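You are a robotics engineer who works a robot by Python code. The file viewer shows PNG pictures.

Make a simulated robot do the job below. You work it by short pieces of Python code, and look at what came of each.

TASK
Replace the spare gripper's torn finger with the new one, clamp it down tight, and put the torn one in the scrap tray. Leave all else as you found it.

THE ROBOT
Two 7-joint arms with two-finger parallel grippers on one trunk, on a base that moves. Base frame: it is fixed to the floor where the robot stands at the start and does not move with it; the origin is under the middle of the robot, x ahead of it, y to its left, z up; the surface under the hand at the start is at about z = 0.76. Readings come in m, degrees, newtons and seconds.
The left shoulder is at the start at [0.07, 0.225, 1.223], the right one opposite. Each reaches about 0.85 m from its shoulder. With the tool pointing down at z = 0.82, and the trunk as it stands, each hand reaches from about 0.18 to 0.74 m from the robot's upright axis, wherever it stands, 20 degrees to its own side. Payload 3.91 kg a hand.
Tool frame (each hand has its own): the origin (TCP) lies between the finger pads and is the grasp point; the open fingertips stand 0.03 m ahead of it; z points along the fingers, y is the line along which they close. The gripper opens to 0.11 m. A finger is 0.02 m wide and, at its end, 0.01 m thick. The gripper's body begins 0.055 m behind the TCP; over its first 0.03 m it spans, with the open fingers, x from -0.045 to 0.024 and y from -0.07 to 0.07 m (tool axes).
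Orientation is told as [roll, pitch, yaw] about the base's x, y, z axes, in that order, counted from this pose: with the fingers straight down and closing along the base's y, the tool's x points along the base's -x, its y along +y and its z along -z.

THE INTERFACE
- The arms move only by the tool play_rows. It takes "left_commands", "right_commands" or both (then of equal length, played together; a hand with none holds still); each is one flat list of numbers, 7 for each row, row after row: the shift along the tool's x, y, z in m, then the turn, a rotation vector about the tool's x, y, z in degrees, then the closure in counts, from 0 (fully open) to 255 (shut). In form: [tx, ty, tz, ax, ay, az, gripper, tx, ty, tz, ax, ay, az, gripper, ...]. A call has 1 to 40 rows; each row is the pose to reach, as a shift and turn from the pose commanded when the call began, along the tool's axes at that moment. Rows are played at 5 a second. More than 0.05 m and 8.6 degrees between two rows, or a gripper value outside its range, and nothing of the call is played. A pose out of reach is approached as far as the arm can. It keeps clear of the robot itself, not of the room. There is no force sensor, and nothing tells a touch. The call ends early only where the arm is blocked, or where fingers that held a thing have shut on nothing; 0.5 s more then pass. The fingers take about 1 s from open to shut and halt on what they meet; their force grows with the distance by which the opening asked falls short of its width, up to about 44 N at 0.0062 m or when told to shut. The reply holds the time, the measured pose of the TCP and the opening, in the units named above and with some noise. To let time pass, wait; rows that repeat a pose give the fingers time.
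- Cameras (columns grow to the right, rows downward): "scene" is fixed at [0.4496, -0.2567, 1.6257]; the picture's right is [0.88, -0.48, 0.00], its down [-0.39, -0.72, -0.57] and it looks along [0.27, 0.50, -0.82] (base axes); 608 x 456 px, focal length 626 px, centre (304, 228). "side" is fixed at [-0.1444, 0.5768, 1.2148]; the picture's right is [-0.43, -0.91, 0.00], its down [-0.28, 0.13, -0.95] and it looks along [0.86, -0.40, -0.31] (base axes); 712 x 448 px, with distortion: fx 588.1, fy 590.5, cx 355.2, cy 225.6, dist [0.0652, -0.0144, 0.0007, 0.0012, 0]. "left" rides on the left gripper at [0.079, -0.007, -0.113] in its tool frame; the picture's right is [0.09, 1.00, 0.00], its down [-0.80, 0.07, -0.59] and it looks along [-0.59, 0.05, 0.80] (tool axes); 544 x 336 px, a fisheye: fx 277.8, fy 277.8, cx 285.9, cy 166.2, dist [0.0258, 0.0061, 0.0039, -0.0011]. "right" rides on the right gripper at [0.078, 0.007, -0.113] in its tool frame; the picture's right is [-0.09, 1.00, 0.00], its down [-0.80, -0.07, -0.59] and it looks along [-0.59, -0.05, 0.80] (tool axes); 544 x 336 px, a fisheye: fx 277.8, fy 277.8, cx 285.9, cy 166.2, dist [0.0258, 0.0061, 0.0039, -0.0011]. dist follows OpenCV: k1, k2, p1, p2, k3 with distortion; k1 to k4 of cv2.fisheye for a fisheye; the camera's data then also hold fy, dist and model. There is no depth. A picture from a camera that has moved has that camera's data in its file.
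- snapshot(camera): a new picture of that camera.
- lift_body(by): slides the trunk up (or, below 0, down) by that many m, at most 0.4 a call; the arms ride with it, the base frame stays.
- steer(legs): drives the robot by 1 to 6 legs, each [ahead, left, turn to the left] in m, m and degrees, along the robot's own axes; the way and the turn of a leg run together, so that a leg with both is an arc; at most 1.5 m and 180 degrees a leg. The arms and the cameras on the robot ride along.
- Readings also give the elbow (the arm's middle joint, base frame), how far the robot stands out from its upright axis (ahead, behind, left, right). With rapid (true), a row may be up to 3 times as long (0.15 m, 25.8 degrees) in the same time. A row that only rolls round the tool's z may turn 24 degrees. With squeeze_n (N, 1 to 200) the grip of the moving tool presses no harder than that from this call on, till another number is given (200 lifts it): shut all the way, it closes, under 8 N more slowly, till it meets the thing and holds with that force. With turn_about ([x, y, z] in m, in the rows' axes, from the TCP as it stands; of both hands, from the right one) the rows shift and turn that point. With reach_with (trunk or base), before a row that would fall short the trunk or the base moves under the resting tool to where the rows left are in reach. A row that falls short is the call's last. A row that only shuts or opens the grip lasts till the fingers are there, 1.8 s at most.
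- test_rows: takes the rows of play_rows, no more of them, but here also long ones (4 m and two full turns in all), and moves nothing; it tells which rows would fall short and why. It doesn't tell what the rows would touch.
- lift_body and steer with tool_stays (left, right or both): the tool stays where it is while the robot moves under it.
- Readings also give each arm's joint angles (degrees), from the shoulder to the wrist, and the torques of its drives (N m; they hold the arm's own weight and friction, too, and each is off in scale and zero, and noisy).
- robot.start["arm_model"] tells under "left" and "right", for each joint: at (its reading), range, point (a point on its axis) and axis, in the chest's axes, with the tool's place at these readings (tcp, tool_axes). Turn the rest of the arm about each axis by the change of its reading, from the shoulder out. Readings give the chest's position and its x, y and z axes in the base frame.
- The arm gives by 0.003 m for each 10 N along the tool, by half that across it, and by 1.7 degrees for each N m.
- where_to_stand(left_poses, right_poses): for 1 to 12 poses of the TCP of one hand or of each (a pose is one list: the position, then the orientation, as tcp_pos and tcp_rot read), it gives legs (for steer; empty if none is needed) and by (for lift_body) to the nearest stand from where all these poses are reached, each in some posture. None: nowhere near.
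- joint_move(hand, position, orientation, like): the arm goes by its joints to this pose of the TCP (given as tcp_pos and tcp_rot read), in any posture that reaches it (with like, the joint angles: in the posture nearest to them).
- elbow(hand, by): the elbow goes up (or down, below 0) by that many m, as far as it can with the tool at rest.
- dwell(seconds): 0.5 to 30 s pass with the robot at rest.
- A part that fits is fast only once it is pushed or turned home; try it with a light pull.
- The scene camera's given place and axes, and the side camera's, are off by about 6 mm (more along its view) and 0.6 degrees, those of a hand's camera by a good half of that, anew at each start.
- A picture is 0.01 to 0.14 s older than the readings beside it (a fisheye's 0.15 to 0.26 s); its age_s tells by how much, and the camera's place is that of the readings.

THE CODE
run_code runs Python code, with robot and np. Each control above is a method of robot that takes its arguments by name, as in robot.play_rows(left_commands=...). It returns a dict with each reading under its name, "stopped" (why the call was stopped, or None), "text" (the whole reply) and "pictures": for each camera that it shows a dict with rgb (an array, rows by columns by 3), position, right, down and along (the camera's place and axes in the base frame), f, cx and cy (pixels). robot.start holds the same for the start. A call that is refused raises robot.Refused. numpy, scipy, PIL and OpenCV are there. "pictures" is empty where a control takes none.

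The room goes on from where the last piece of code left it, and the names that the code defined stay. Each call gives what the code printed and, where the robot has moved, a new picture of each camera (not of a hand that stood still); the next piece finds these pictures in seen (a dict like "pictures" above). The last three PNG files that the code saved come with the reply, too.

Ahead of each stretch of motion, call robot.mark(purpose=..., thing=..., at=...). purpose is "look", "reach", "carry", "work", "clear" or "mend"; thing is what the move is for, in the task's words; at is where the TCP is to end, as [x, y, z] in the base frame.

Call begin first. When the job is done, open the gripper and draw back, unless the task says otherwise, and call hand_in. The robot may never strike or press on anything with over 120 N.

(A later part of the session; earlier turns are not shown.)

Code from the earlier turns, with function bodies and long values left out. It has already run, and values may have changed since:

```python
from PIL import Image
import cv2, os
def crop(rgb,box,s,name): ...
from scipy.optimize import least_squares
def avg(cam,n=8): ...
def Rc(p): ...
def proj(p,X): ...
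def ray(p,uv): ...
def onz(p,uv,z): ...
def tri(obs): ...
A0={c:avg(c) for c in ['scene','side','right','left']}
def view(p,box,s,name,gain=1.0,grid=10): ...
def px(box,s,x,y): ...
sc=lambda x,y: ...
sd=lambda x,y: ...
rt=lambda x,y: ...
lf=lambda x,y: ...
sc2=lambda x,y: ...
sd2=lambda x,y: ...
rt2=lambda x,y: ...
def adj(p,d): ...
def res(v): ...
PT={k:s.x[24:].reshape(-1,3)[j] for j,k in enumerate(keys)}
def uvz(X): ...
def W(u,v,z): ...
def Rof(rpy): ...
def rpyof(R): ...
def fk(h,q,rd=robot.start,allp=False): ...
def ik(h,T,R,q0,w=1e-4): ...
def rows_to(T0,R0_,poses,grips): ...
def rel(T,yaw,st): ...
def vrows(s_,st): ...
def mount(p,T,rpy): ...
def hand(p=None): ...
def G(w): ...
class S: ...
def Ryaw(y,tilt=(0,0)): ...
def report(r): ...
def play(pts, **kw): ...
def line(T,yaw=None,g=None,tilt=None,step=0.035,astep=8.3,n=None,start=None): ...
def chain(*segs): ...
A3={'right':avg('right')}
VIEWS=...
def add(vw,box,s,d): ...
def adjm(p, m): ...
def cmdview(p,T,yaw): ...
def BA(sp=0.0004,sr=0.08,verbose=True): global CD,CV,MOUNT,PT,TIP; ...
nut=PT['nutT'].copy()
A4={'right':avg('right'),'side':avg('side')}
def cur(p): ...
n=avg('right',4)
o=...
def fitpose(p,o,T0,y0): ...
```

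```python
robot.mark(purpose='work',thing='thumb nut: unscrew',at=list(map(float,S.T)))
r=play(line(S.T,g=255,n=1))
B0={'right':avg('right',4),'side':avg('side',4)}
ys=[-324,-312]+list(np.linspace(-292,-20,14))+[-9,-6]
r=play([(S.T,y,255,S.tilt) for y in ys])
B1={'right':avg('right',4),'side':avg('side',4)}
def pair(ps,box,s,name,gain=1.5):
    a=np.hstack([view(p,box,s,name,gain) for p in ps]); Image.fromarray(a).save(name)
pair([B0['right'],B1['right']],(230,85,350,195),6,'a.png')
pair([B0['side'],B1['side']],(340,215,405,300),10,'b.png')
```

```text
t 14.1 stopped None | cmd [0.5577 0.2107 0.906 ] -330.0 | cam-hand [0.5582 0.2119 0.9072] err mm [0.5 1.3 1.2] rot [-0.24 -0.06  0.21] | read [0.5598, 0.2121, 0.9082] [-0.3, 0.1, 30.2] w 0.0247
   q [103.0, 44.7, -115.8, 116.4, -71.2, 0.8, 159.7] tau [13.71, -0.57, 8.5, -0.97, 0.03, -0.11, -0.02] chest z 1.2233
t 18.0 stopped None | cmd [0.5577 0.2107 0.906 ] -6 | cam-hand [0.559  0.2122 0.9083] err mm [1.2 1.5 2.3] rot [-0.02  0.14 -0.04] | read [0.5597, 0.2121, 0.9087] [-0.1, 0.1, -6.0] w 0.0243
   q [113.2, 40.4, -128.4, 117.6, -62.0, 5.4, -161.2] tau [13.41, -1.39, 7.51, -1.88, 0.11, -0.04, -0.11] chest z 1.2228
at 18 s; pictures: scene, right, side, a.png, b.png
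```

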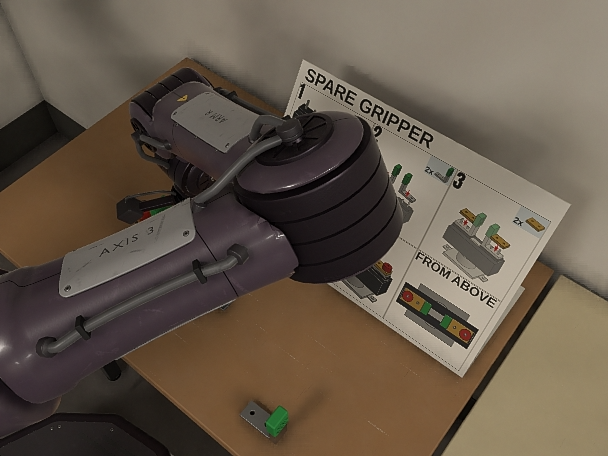

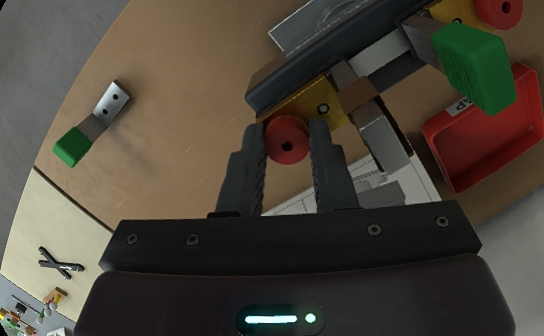

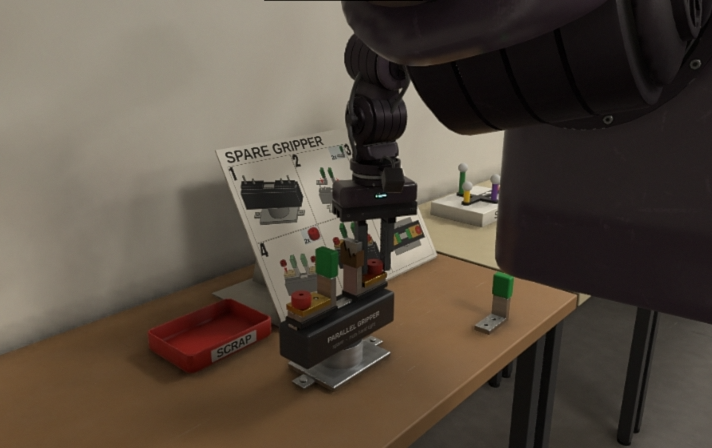

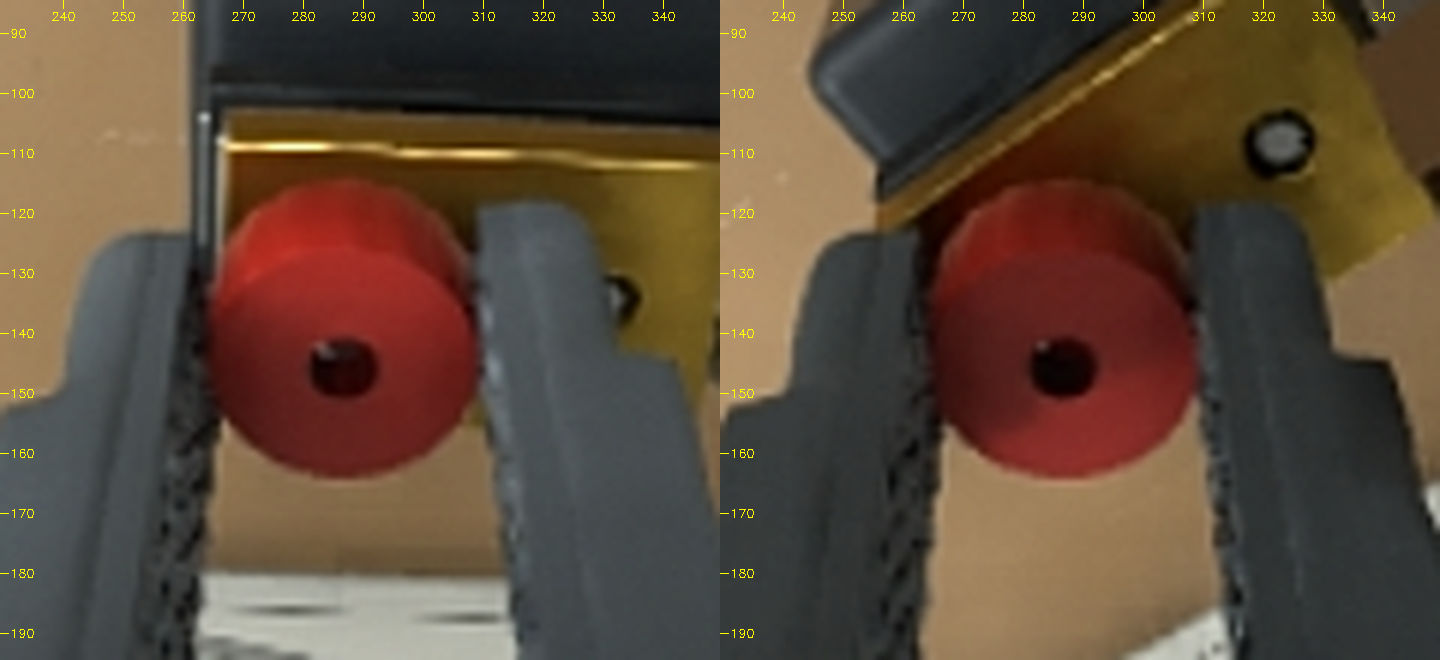

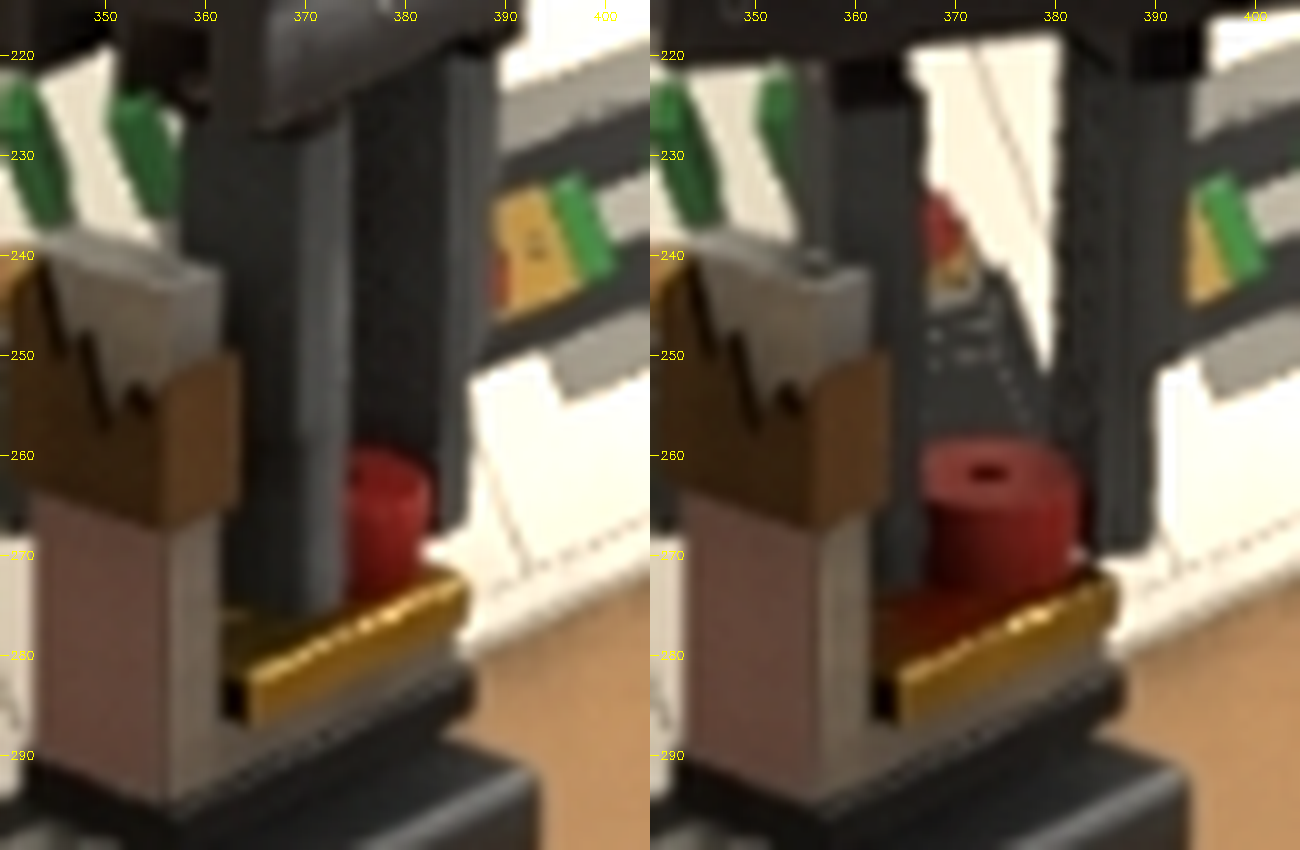

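```python
def darkc(p,uv,rx,ry,ch=0,it=3):
    im=p['rgb'][:,:,ch].astype(float); u,v=uv
    yy,xx=np.mgrid[0:im.shape[0],0:im.shape[1]]
    for i in range(it):
        m=((xx-u)/rx)**2+((yy-v)/ry)**2<=1
        hi=np.percentile(im[m],75); lo=im[m].min(); w=np.clip((hi-0.25*(hi-lo))-im,0,0.5*(hi-lo))*m
        u,v=(w*xx).sum()/w.sum(),(w*yy).sum()/w.sum()
    return np.array([u,v])
h0=darkc(A3['side'],(373.5,262.2),4,2.6)
kz=(proj(CV['side'],nut)-proj(CV['side'],nut+[0,0,0.001]))[0,1]
def nutrise(p):
    im=cv2.GaussianBlur(p['rgb'].astype(float),(0,0),0.7)[:,:,0]
    sc_=[min(im[v-2,373],im[v+2,373],im[v,369],im[v,378])-im[v,373] for v in range(252,265)]
    v=252+int(np.argmax(sc_)); h=darkc(p,(373.5,v),4,2.6); return round((h0[1]-h[1])/kz,2),(h-h0).round(2)
print(h0,kz,nutrise(A0['side']),nutrise(B1['side']))
r=play(line(S.T+[0,0,0.004],n=1))
B2={'right':avg('right',4),'side':avg('side',6)}
print(nutrise(B2['side']))
pair([B1['side'],B2['side']],(340,215,405,300),10,'b.png')
```

```text
[373.48376754 262.44328657] 0.6411581940656106 (np.float64(-0.01), array([0.12, 0.01])) (np.float64(1.02), array([-0.18, -0.65]))
t 18.4 stopped None | cmd [0.5577 0.2107 0.91  ] -6.0 | cam-hand [0.559  0.2122 0.9083] err mm [ 1.2  1.5 -1.7] rot [-0.05  0.14 -0.06] | read [0.5597, 0.2121, 0.9087] [-0.1, 0.1, -6.0] w 0.0243
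   q [113.4, 40.5, -128.3, 117.9, -62.1, 5.3, -161.0] tau [18.35, -0.05, 10.98, -2.17, -0.41, -0.04, 0.01] chest z 1.2224
(np.float64(1.0), array([-0.14, -0.64]))
at 18 s; pictures: scene, side, b.png
```

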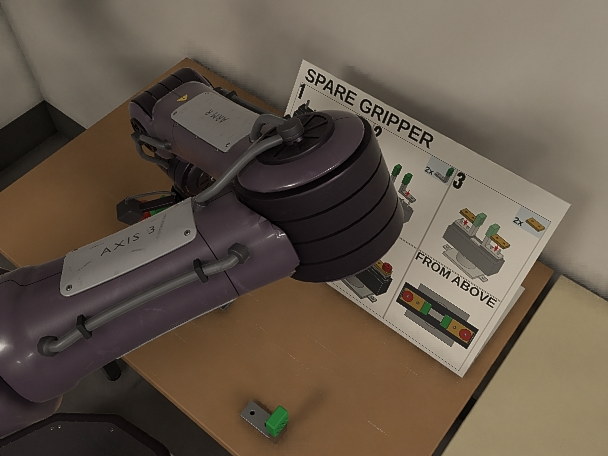

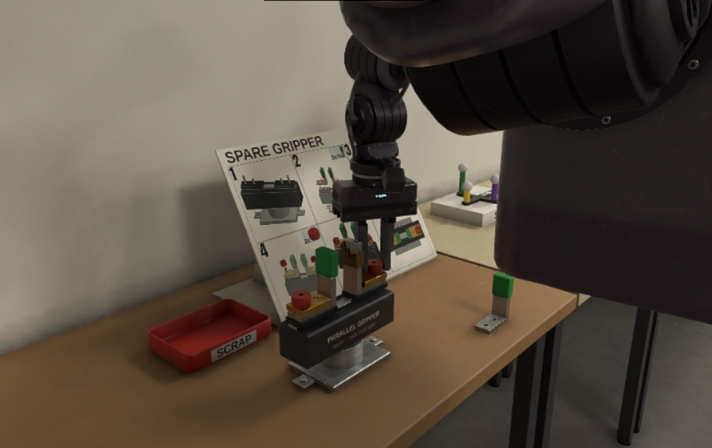

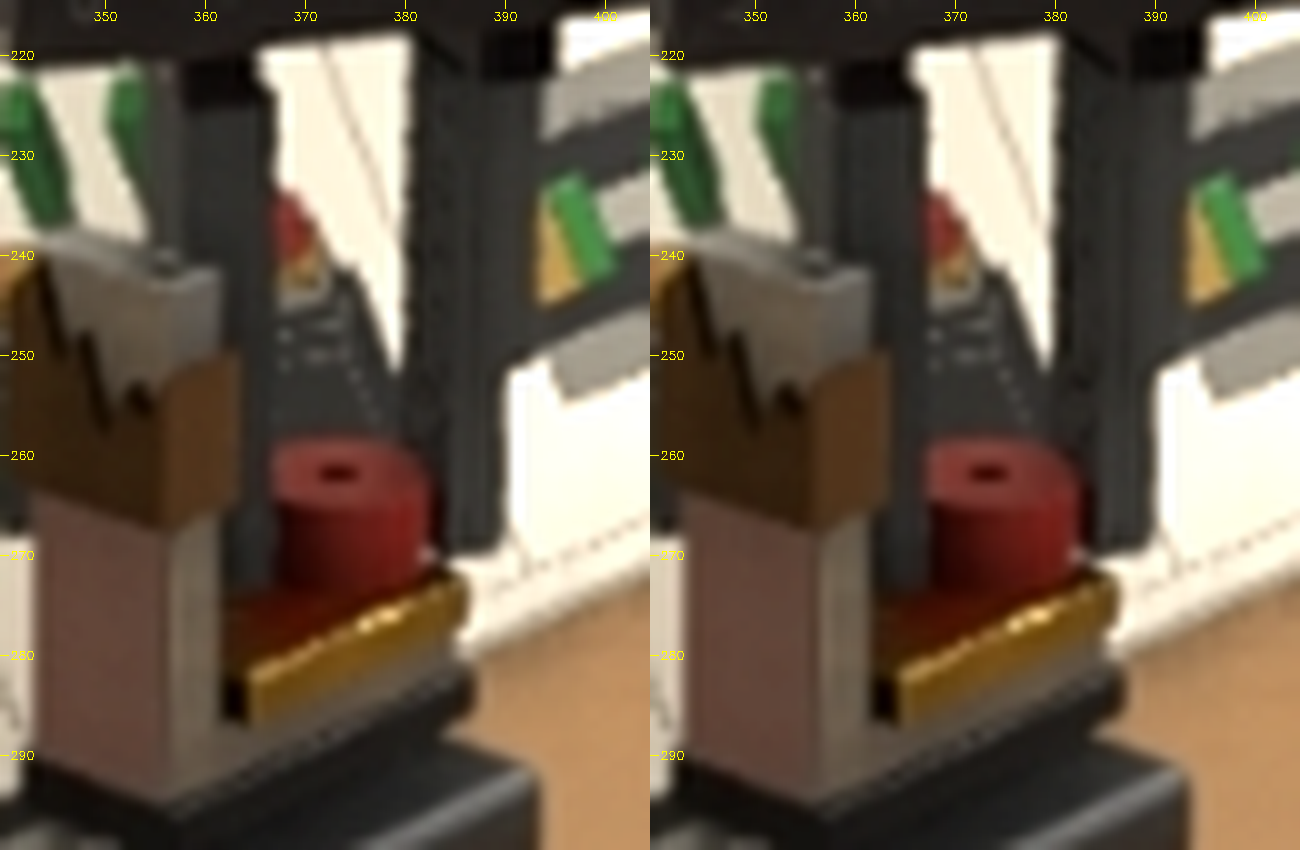

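```python
def rolls(y0,y1,g,T=None,amax=22):
    T=S.T if T is None else np.array(T,float); s=np.sign(y1-y0); a,b=y0+s*10,y1-s*8
    n=int(np.ceil(abs(b-a)/amax))
    return [(T,float(y),g,S.tilt) for y in list(np.linspace(a,b,n+1))+[y1]]
def unscrew(zg):
    T=np.array([nut[0],nut[1],zg])
    play([(T,S.yaw,255,S.tilt),(T,S.yaw,G(0.035),S.tilt)]+rolls(S.yaw,-334,G(0.035),T)+[(T,-334,255,S.tilt)])
    r=play(rolls(-334,-4,255,T)+[(T+[0,0,0.004],-4,255,S.tilt)])
    B={'right':avg('right',4),'side':avg('side',6)}; print('rise',nutrise(B['side'])); return B
B3=unscrew(0.907)
pair([B2['side'],B3['side']],(340,215,405,300),10,'b.png')
```

```text
t 23.7 stopped None | cmd [0.5577 0.2107 0.907 ] -334 | cam-hand [0.5587 0.2112 0.9091] err mm [0.9 0.6 2.1] rot [ 0.05 -0.2  -0.05] | read [0.5589, 0.2106, 0.9106] [0.0, -0.3, 26.3] w 0.0242
   q [101.2, 45.9, -112.8, 116.7, -73.2, 0.0, 163.4] tau [13.32, 0.31, 8.1, -0.75, -0.54, 0.17, -0.15] chest z 1.2218
t 27.6 stopped None | cmd [0.5577 0.2107 0.911 ] -4 | cam-hand [0.558  0.2104 0.9089] err mm [ 0.2 -0.3 -2.1] rot [-0.02  0.28  0.03] | read [0.5609, 0.2114, 0.9107] [0.1, 0.3, -3.9] w 0.0242
   q [114.0, 40.7, -128.7, 118.1, -61.9, 5.8, -163.3] tau [15.92, 0.13, 8.22, -1.78, -1.11, 0.01, -0.07] chest z 1.2224
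rise (np.float64(1.58), array([ 0.01, -1.01]))
at 28 s; pictures: scene, side, b.png
```

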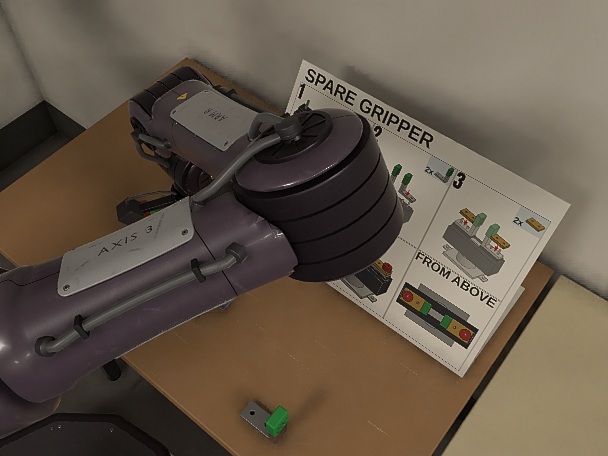

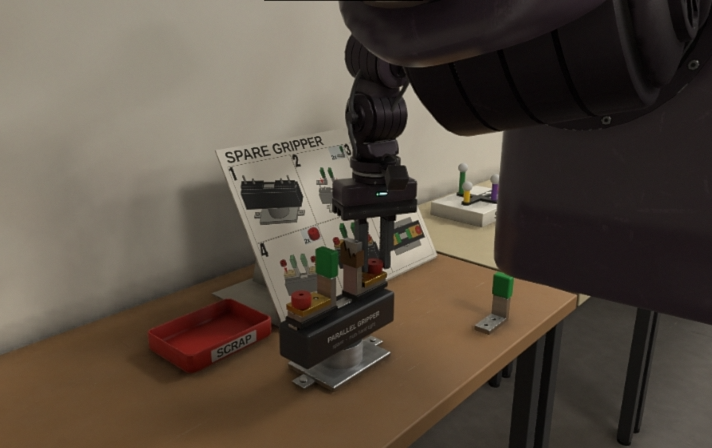

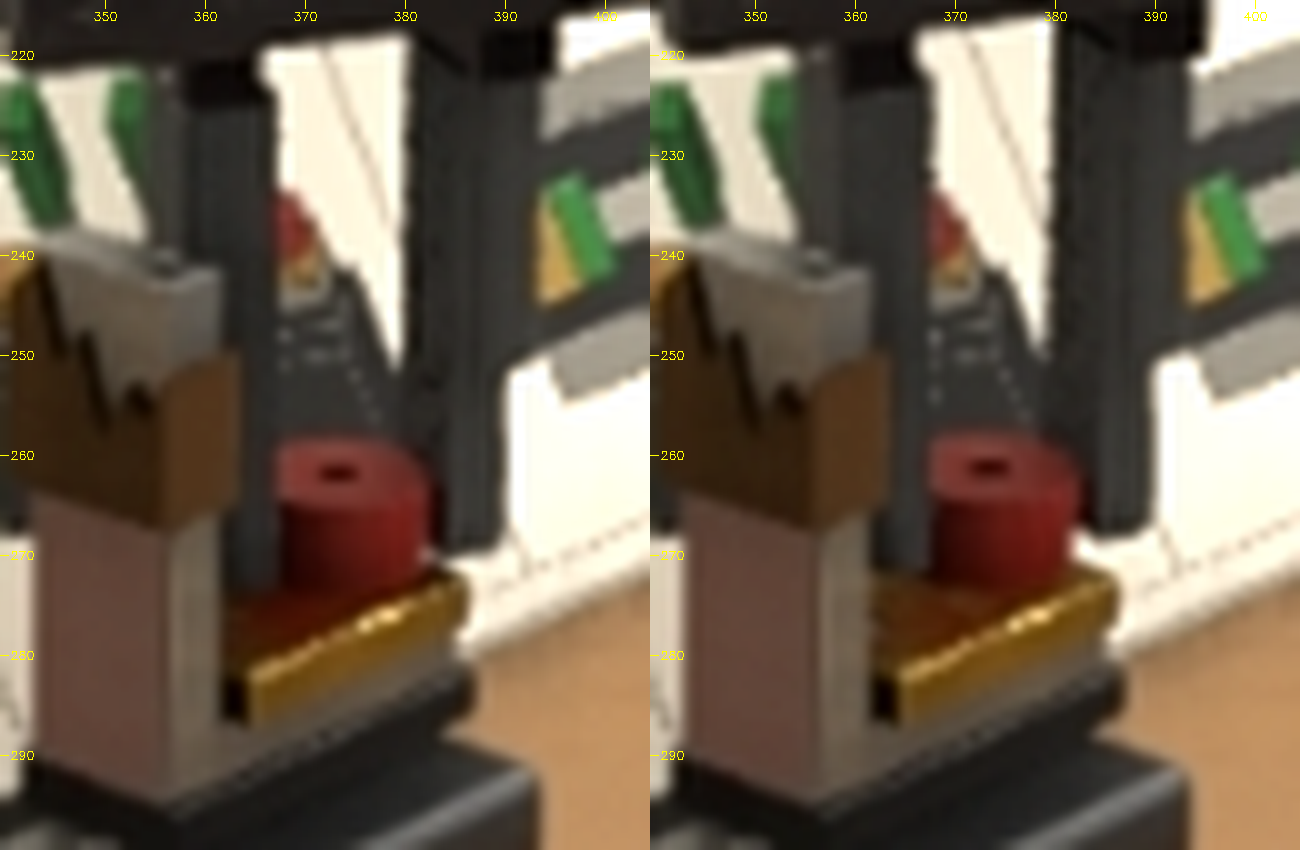

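```python
B3={'right':avg('right',4),'side':avg('side',6)}; print('rise',nutrise(B3['side']),hand()[0])
pair([B0['right'],B2['right'],B3['right']],(245,95,335,175),6,'a.png',2)
```

```text
rise (np.float64(1.59), array([ 0.02, -1.02])) [0.55798794 0.21035372 0.90892625]
at 28 s; pictures: a.png
```

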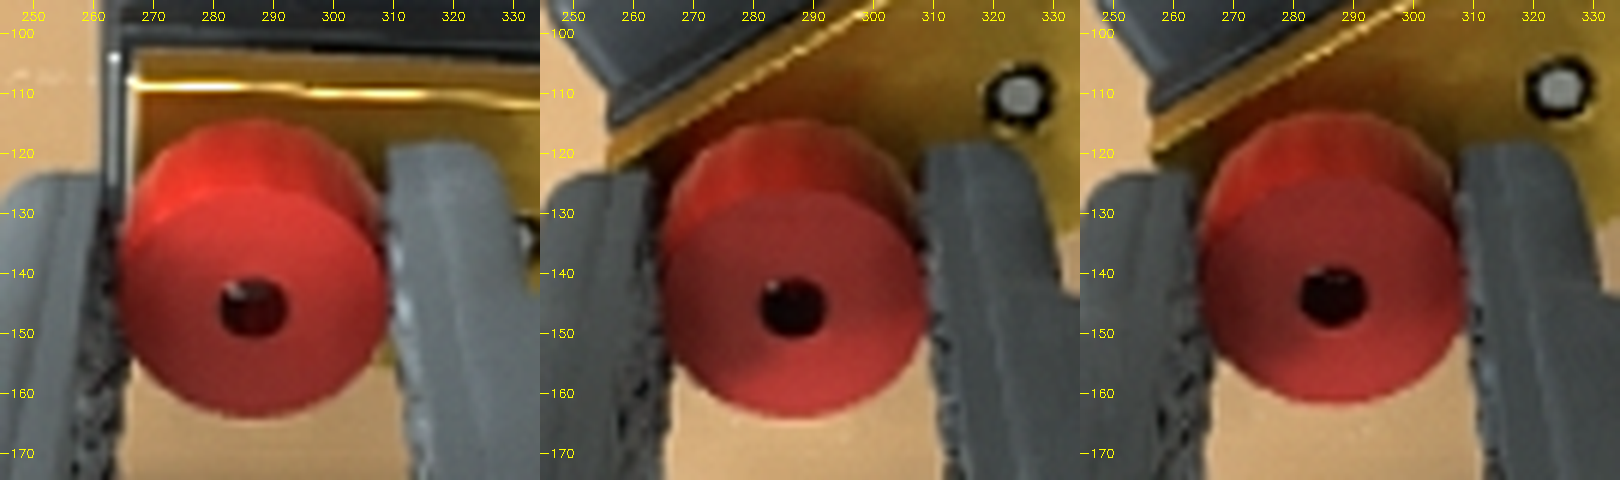

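```python
B4=unscrew(0.907)
pair([B3['side'],B4['side']],(340,215,405,300),10,'b.png')
pair([B0['right'],B3['right'],B4['right']],(245,95,335,175),6,'a.png',2)
```

```text
t 32.9 stopped None | cmd [0.5577 0.2107 0.907 ] -334 | cam-hand [0.5592 0.2122 0.9084] err mm [1.4 1.6 1.4] rot [-0.3  -0.04  0.16] | read [0.5601, 0.2122, 0.9107] [-0.3, 0.2, 26.2] w 0.0242
   q [101.3, 45.5, -113.0, 116.2, -73.2, 0.4, 163.2] tau [12.96, 0.12, 7.61, -0.96, -0.45, -0.04, -0.05] chest z 1.2234
t 36.7 stopped None | cmd [0.5577 0.2107 0.911 ] -4 | cam-hand [0.5603 0.2124 0.9097] err mm [ 2.5  1.8 -1.3] rot [-0.05 -0.17  0.  ] | read [0.5603, 0.2117, 0.9107] [0.0, -0.1, -3.9] w 0.0243
   q [114.2, 40.3, -128.9, 118.2, -61.7, 5.5, -162.9] tau [15.42, -1.3, 8.81, -1.21, -0.84, 0.62, -0.12] chest z 1.2233
rise (np.float64(2.93), array([ 0.13, -1.88]))
at 37 s; pictures: scene, side, b.png, a.png
```

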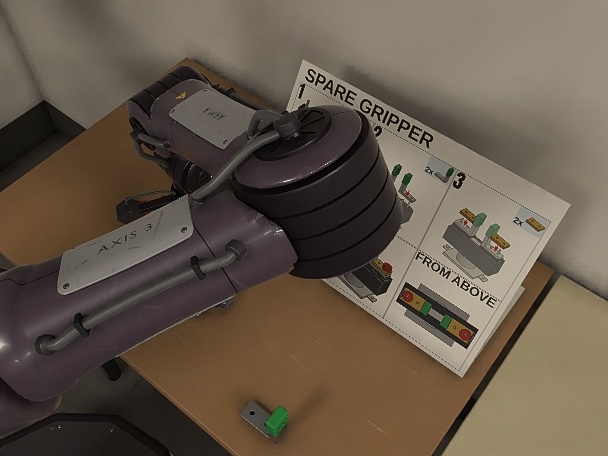

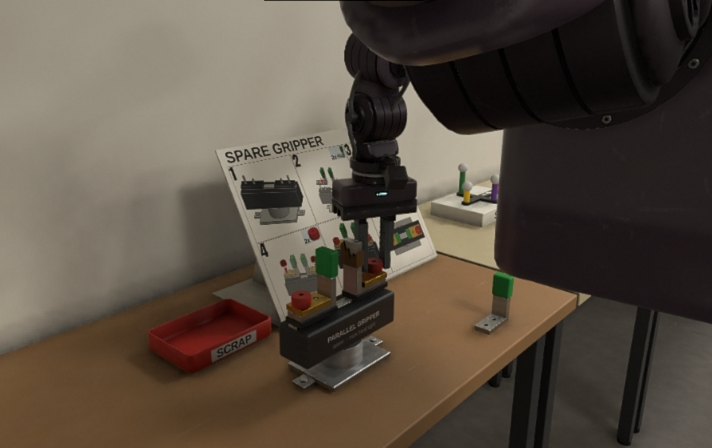

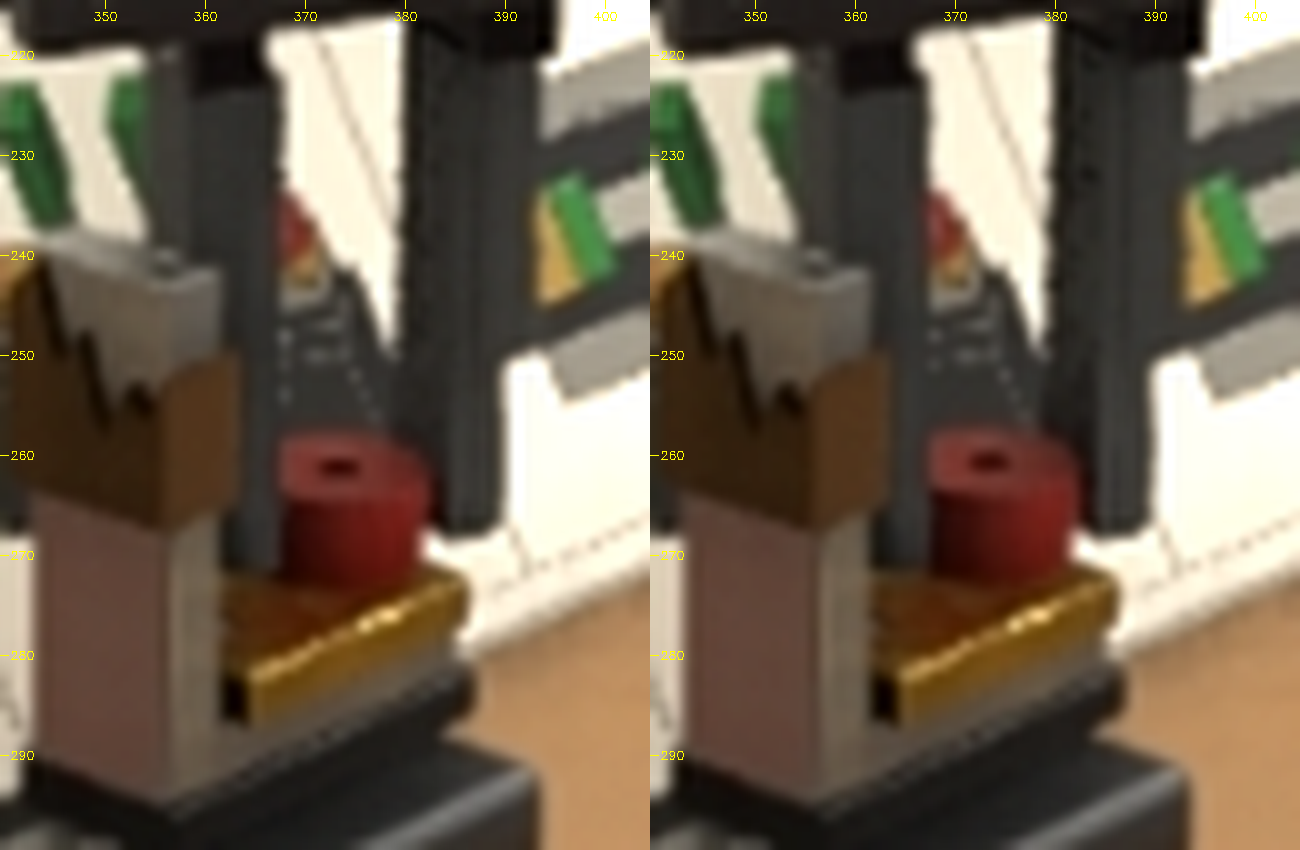

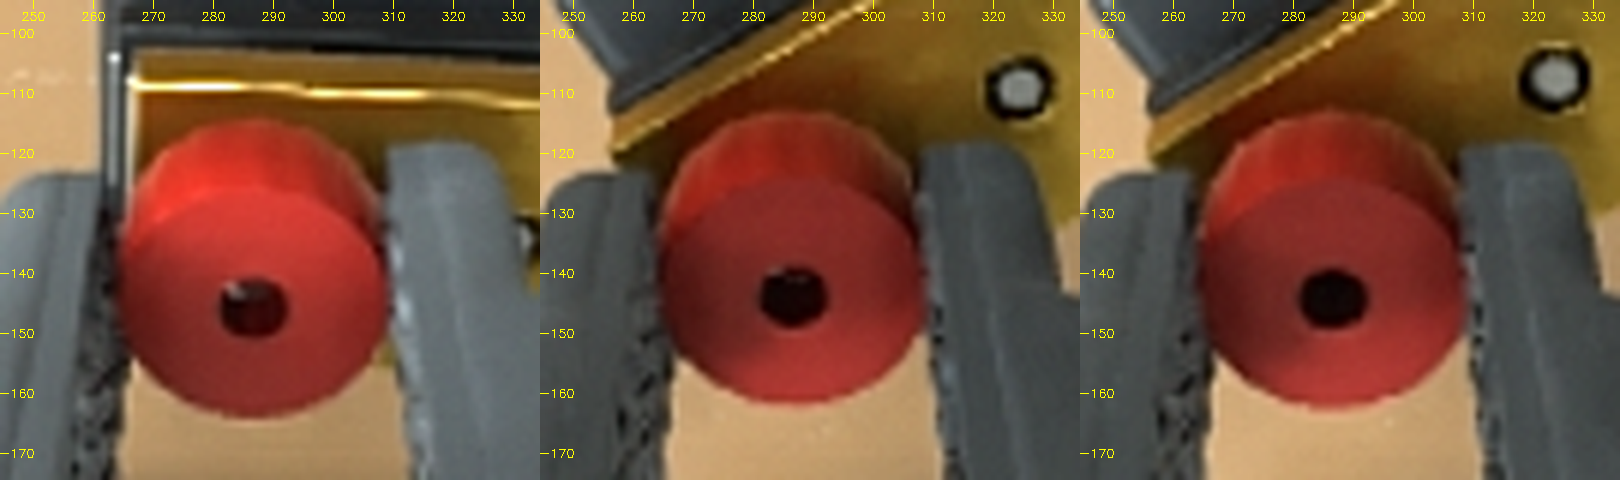

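```python
k=3
for i in range(2):
    B5=unscrew(0.9052+0.00092*k); k+=1
    rise=nutrise(B5['side'])[0]; print(k,'expected',0.91*k,'rise',rise)
    if abs(rise-0.91*k)>0.9: break
pair([B4['side'],B5['side']],(340,215,405,300),10,'b.png')
pair([B0['right'],B4['right'],B5['right']],(245,95,335,175),6,'a.png',2)
```

```text
t 42.0 stopped None | cmd [0.5577 0.2107 0.908 ] -334 | cam-hand [0.5585 0.2118 0.9095] err mm [0.7 1.2 1.6] rot [ 0.03 -0.18 -0.1 ] | read [0.5598, 0.2119, 0.9104] [-0.2, -0.2, 26.0] w 0.0243
   q [101.3, 45.7, -113.0, 116.6, -73.1, 0.1, 163.6] tau [13.69, -0.68, 8.15, -1.62, -0.42, -0.05, -0.05] chest z 1.2233
t 46.0 stopped None | cmd [0.5577 0.2107 0.912 ] -4 | cam-hand [0.5588 0.2108 0.9096] err mm [ 1.1  0.2 -2.4] rot [ 0.06  0.24 -0.04] | read [0.5609, 0.2114, 0.9119] [-0.1, 0.2, -3.9] w 0.0243
   q [114.3, 40.4, -129.0, 118.0, -61.5, 6.0, -163.1] tau [14.93, -1.46, 8.58, -2.51, -0.56, 0.01, 0.02] chest z 1.2228
rise (np.float64(3.79), array([ 0.76, -2.43]))
4 expected 3.64 rise 3.79
t 51.0 stopped None | cmd [0.5577 0.2107 0.9089] -334 | cam-hand [0.5591 0.2115 0.9103] err mm [1.4 0.9 1.4] rot [ 0.12 -0.1  -0.08] | read [0.5602, 0.2106, 0.911] [0.2, 0.0, 26.2] w 0.0243
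   q [102.2, 45.8, -113.7, 116.9, -72.6, 0.7, 163.6] tau [13.67, 0.02, 8.87, -1.21, -0.35, -0.21, -0.08] chest z 1.2214
t 55.1 stopped None | cmd [0.5577 0.2107 0.9129] -4 | cam-hand [0.558  0.2126 0.9144] err mm [0.3 2.  1.5] rot [-0.09  0.11 -0.03] | read [0.5595, 0.2114, 0.9159] [-0.1, 0.1, -3.9] w 0.0243
   q [114.2, 40.4, -128.3, 118.1, -62.4, 6.1, -162.9] tau [13.09, -1.37, 7.55, -2.23, -0.17, 0.02, -0.1] chest z 1.224
rise (np.float64(7.37), array([ 0.02, -4.73]))
5 expected 4.55 rise 7.37
at 55 s; pictures: scene, right, side, b.png, a.png
```

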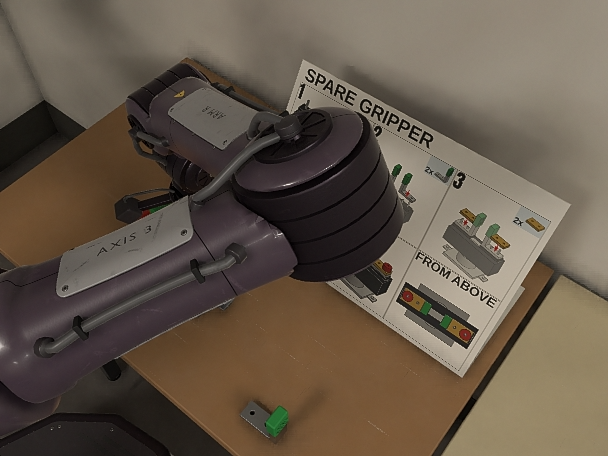

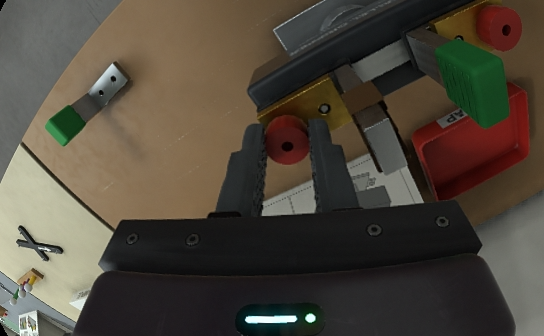

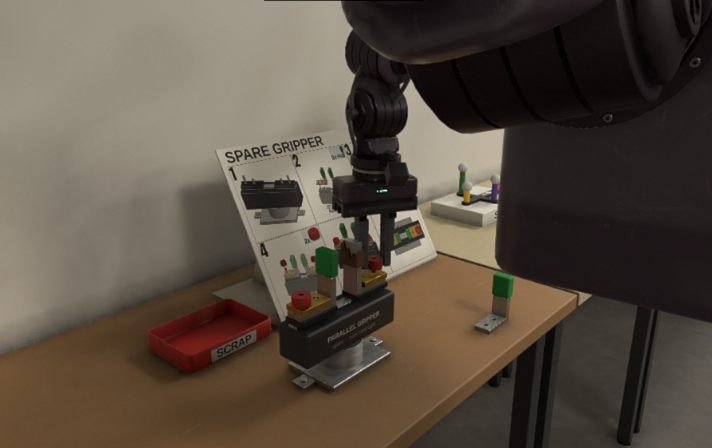

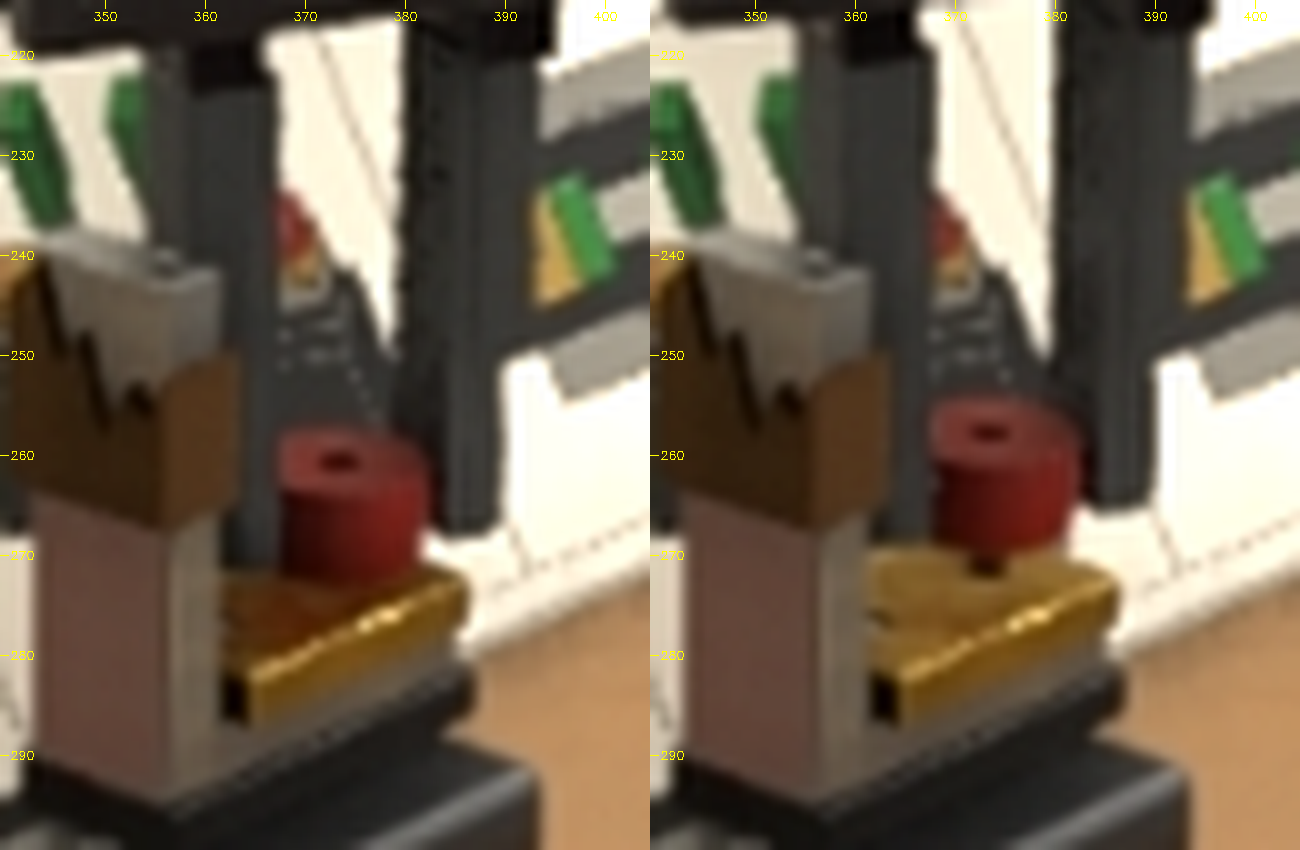

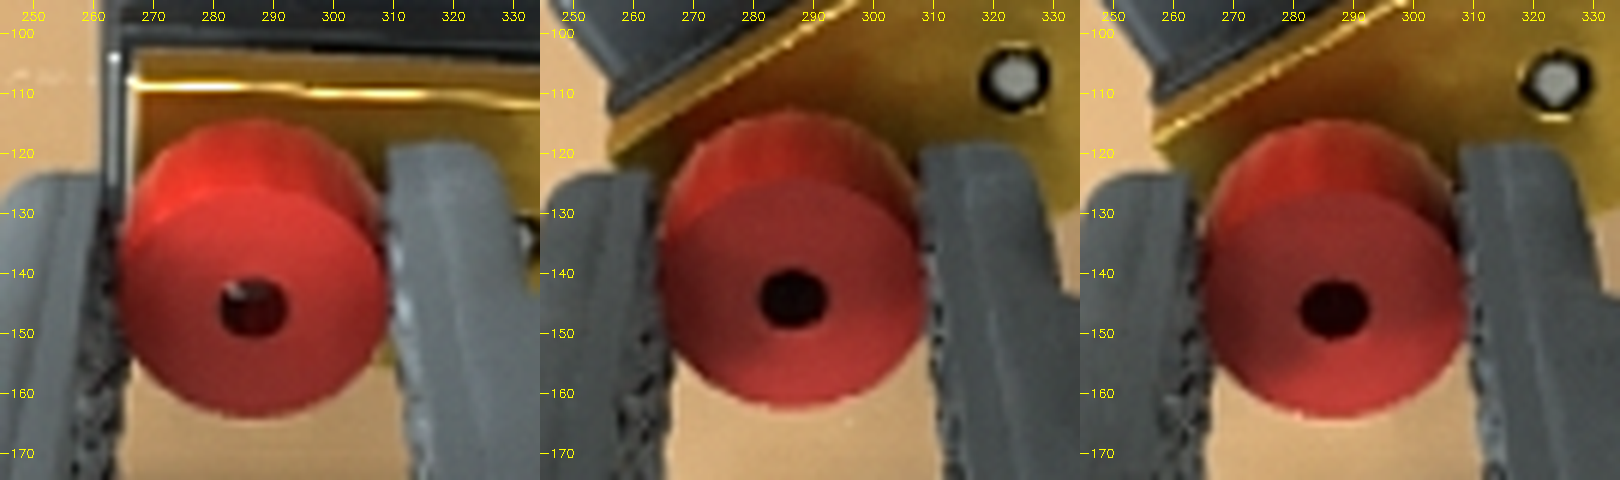

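```python
ctr=(PT['nutT']+PT['nutG'])/2; ang=np.radians(112.65)
U=np.array([np.cos(ang),np.sin(ang),0]); V=np.array([np.sin(ang),-np.cos(ang),0])
YS=112.65-360
NUTHOLD=darkc(B5['right'],(286.5,146),9,8); print('nut in hand',NUTHOLD)
def bez(ps,y1,n,g=None,yf=None):
    from math import comb
    ps=[S.T]+[np.array(p,float) for p in ps]; d=len(ps)-1; out=[]
    for k in range(1,n+1):
        t=k/n; T=sum(comb(d,i)*t**i*(1-t)**(d-i)*p for i,p in enumerate(ps))
        out.append((T,S.yaw+(y1-S.yaw)*(yf(t) if yf else t),S.g if g is None else g,S.tilt))
    return out
NS=W(-0.225,0,0.7892)
robot.mark(purpose='carry',thing='thumb nut',at=list(map(float,NS)))
pts=chain(dict(T=W(-0.0723,0,0.925),yaw=-8,n=1),dict(T=W(-0.085,0,0.935),yaw=-16,n=1),dict(T=W(-0.15,0,0.93),yaw=-41,n=3),dict(T=W(-0.205,0,0.89),yaw=-66,n=3),dict(T=W(-0.225,0,0.84),yaw=-91,n=3),dict(T=W(-0.225,0,0.803),yaw=-108,n=2),dict(T=W(-0.225,0,0.793),yaw=-113,n=1),dict(T=NS,n=1))
r=play(pts)
B6={'right':avg('right',4),'side':avg('side',6),'scene':avg('scene',6)}
print(darkc(B6['right'],(286.5,146),9,8))
view(B6['side'],(335,225,470,335),8,'b.png',1.5)
```

```text
nut in hand [286.84767354 146.00615351]
t 58.4 stopped None | cmd [0.6166 0.0698 0.7892] -113.0 | cam-hand [0.6183 0.0699 0.7909] err mm [1.8 0.1 1.7] rot [-0.13 -0.08 -0.13] | read [0.6194, 0.0698, 0.7926] [0.2, -0.2, -113.0] w 0.0243
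   q [88.2, 65.7, -121.9, 106.0, -57.6, -9.7, -89.1] tau [9.34, 0.05, 6.72, 0.08, 0.08, 0.29, -0.1] chest z 1.2253
[286.88086354 145.87766102]
at 58 s; pictures: scene, right, side, b.png
```

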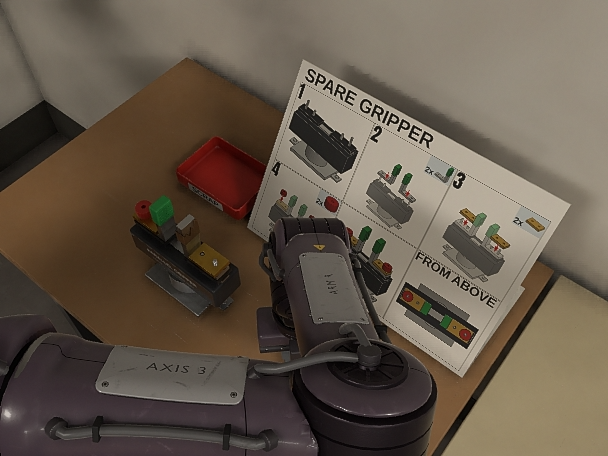

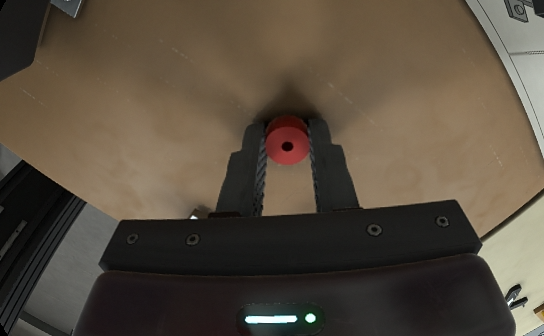

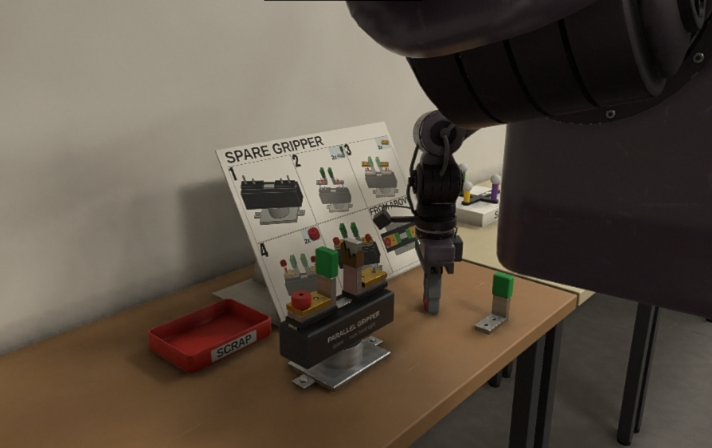

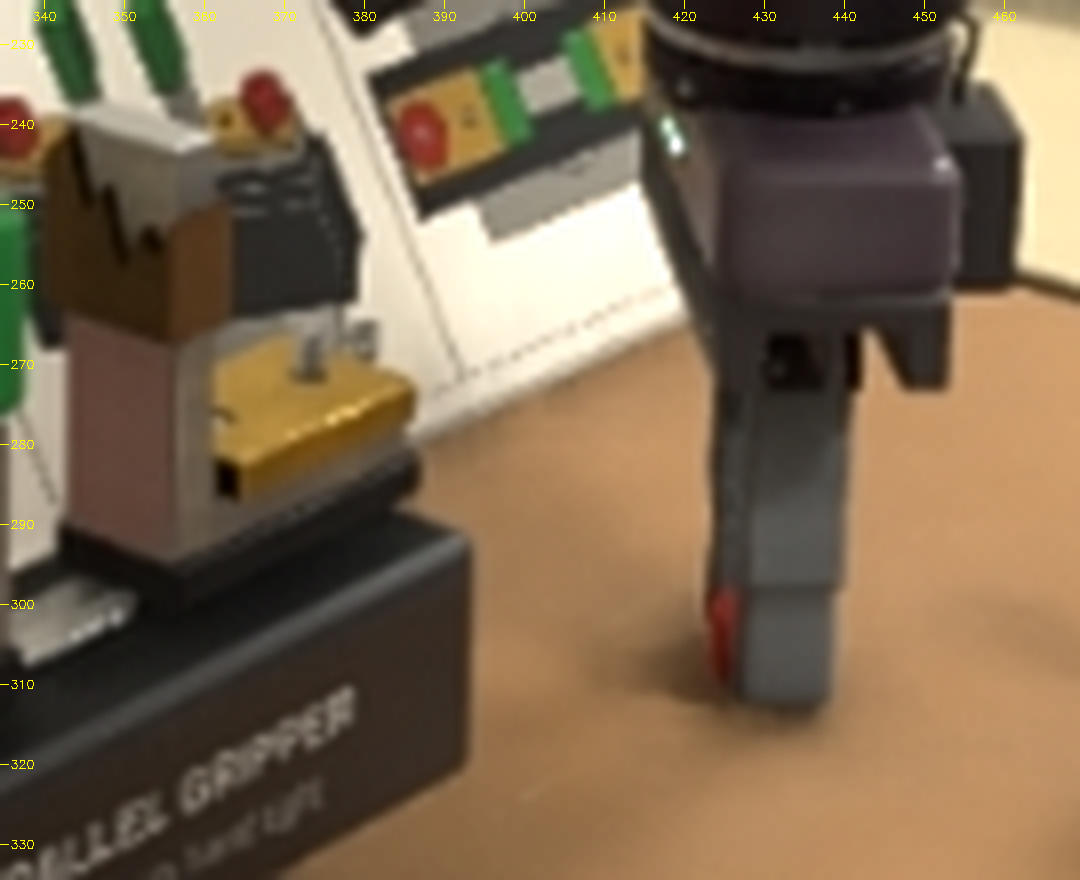

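```python
robot.mark(purpose='clear',thing='thumb nut',at=list(map(float,W(-0.225,0,0.82))))
play(chain(dict(T=NS,g=G(0.044),n=1),dict(T=W(-0.225,0,0.82),yaw=-118,n=1)))
PG=W(-0.059,0,0.8945)
robot.mark(purpose='reach',thing='clamp plate',at=list(map(float,PG)))
pts=chain(dict(T=W(-0.20,0,0.885),yaw=-151,n=4),dict(T=W(-0.14,0,0.928),yaw=-192,n=5),dict(T=W(-0.075,0,0.928),yaw=-234,n=5),dict(T=W(-0.064,0,0.922),yaw=-242.5,n=1),dict(T=W(-0.0595,0,0.9155),yaw=YS+0.3,n=1),dict(T=W(-0.059,0,0.915),yaw=YS,n=1))
r=play(pts)
B7={'right':avg('right',6),'side':avg('side',6)}
B7['right']=cmdview(B7['right'],S.T,S.yaw)
print(proj(cur(B7['right']),[PT['pinT'],W(-0.0723,0,0.8728),W(-0.0723,0,0.88),PT['baseT']]))
view(B7['right'],(215,45,355,215),7,'a.png',1.5)
view(B7['side'],(335,225,410,300),10,'b.png',1.5)
view(B6['scene'],(165,205,245,290),10,'c.png',1.5)
```

```text
t 60.2 stopped None | cmd [0.6166 0.0698 0.82  ] -118.0 | cam-hand [0.6157 0.0698 0.8185] err mm [-0.9  0.  -1.5] rot [ 0.01 -0.21 -0.06] | read [0.6175, 0.0704, 0.8206] [0.1, 0.2, -117.9] w 0.0443
   q [91.0, 68.7, -119.6, 109.9, -62.4, -9.3, -83.1] tau [11.09, 0.59, 8.22, 0.21, -0.24, -0.19, -0.01] chest z 1.2252
t 64.0 stopped None | cmd [0.5526 0.223  0.915 ] -247.3 | cam-hand [0.5513 0.224  0.9157] err mm [-1.3  1.   0.7] rot [0.   0.27 0.05] | read [0.5536, 0.2243, 0.9173] [0.3, -0.1, 112.8] w 0.0443
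   q [105.3, 42.0, -116.5, 116.5, -70.4, 3.2, 79.8] tau [13.46, -1.11, 8.25, -1.77, -0.1, -0.13, -0.1] chest z 1.2235
[[287.48277715 143.05090762]
 [284.51734894 106.48180604]
 [284.43289723 111.4348385 ]
 [331.71103708  71.91007342]]
at 64 s; pictures: scene, right, side, a.png, b.png, c.png
```

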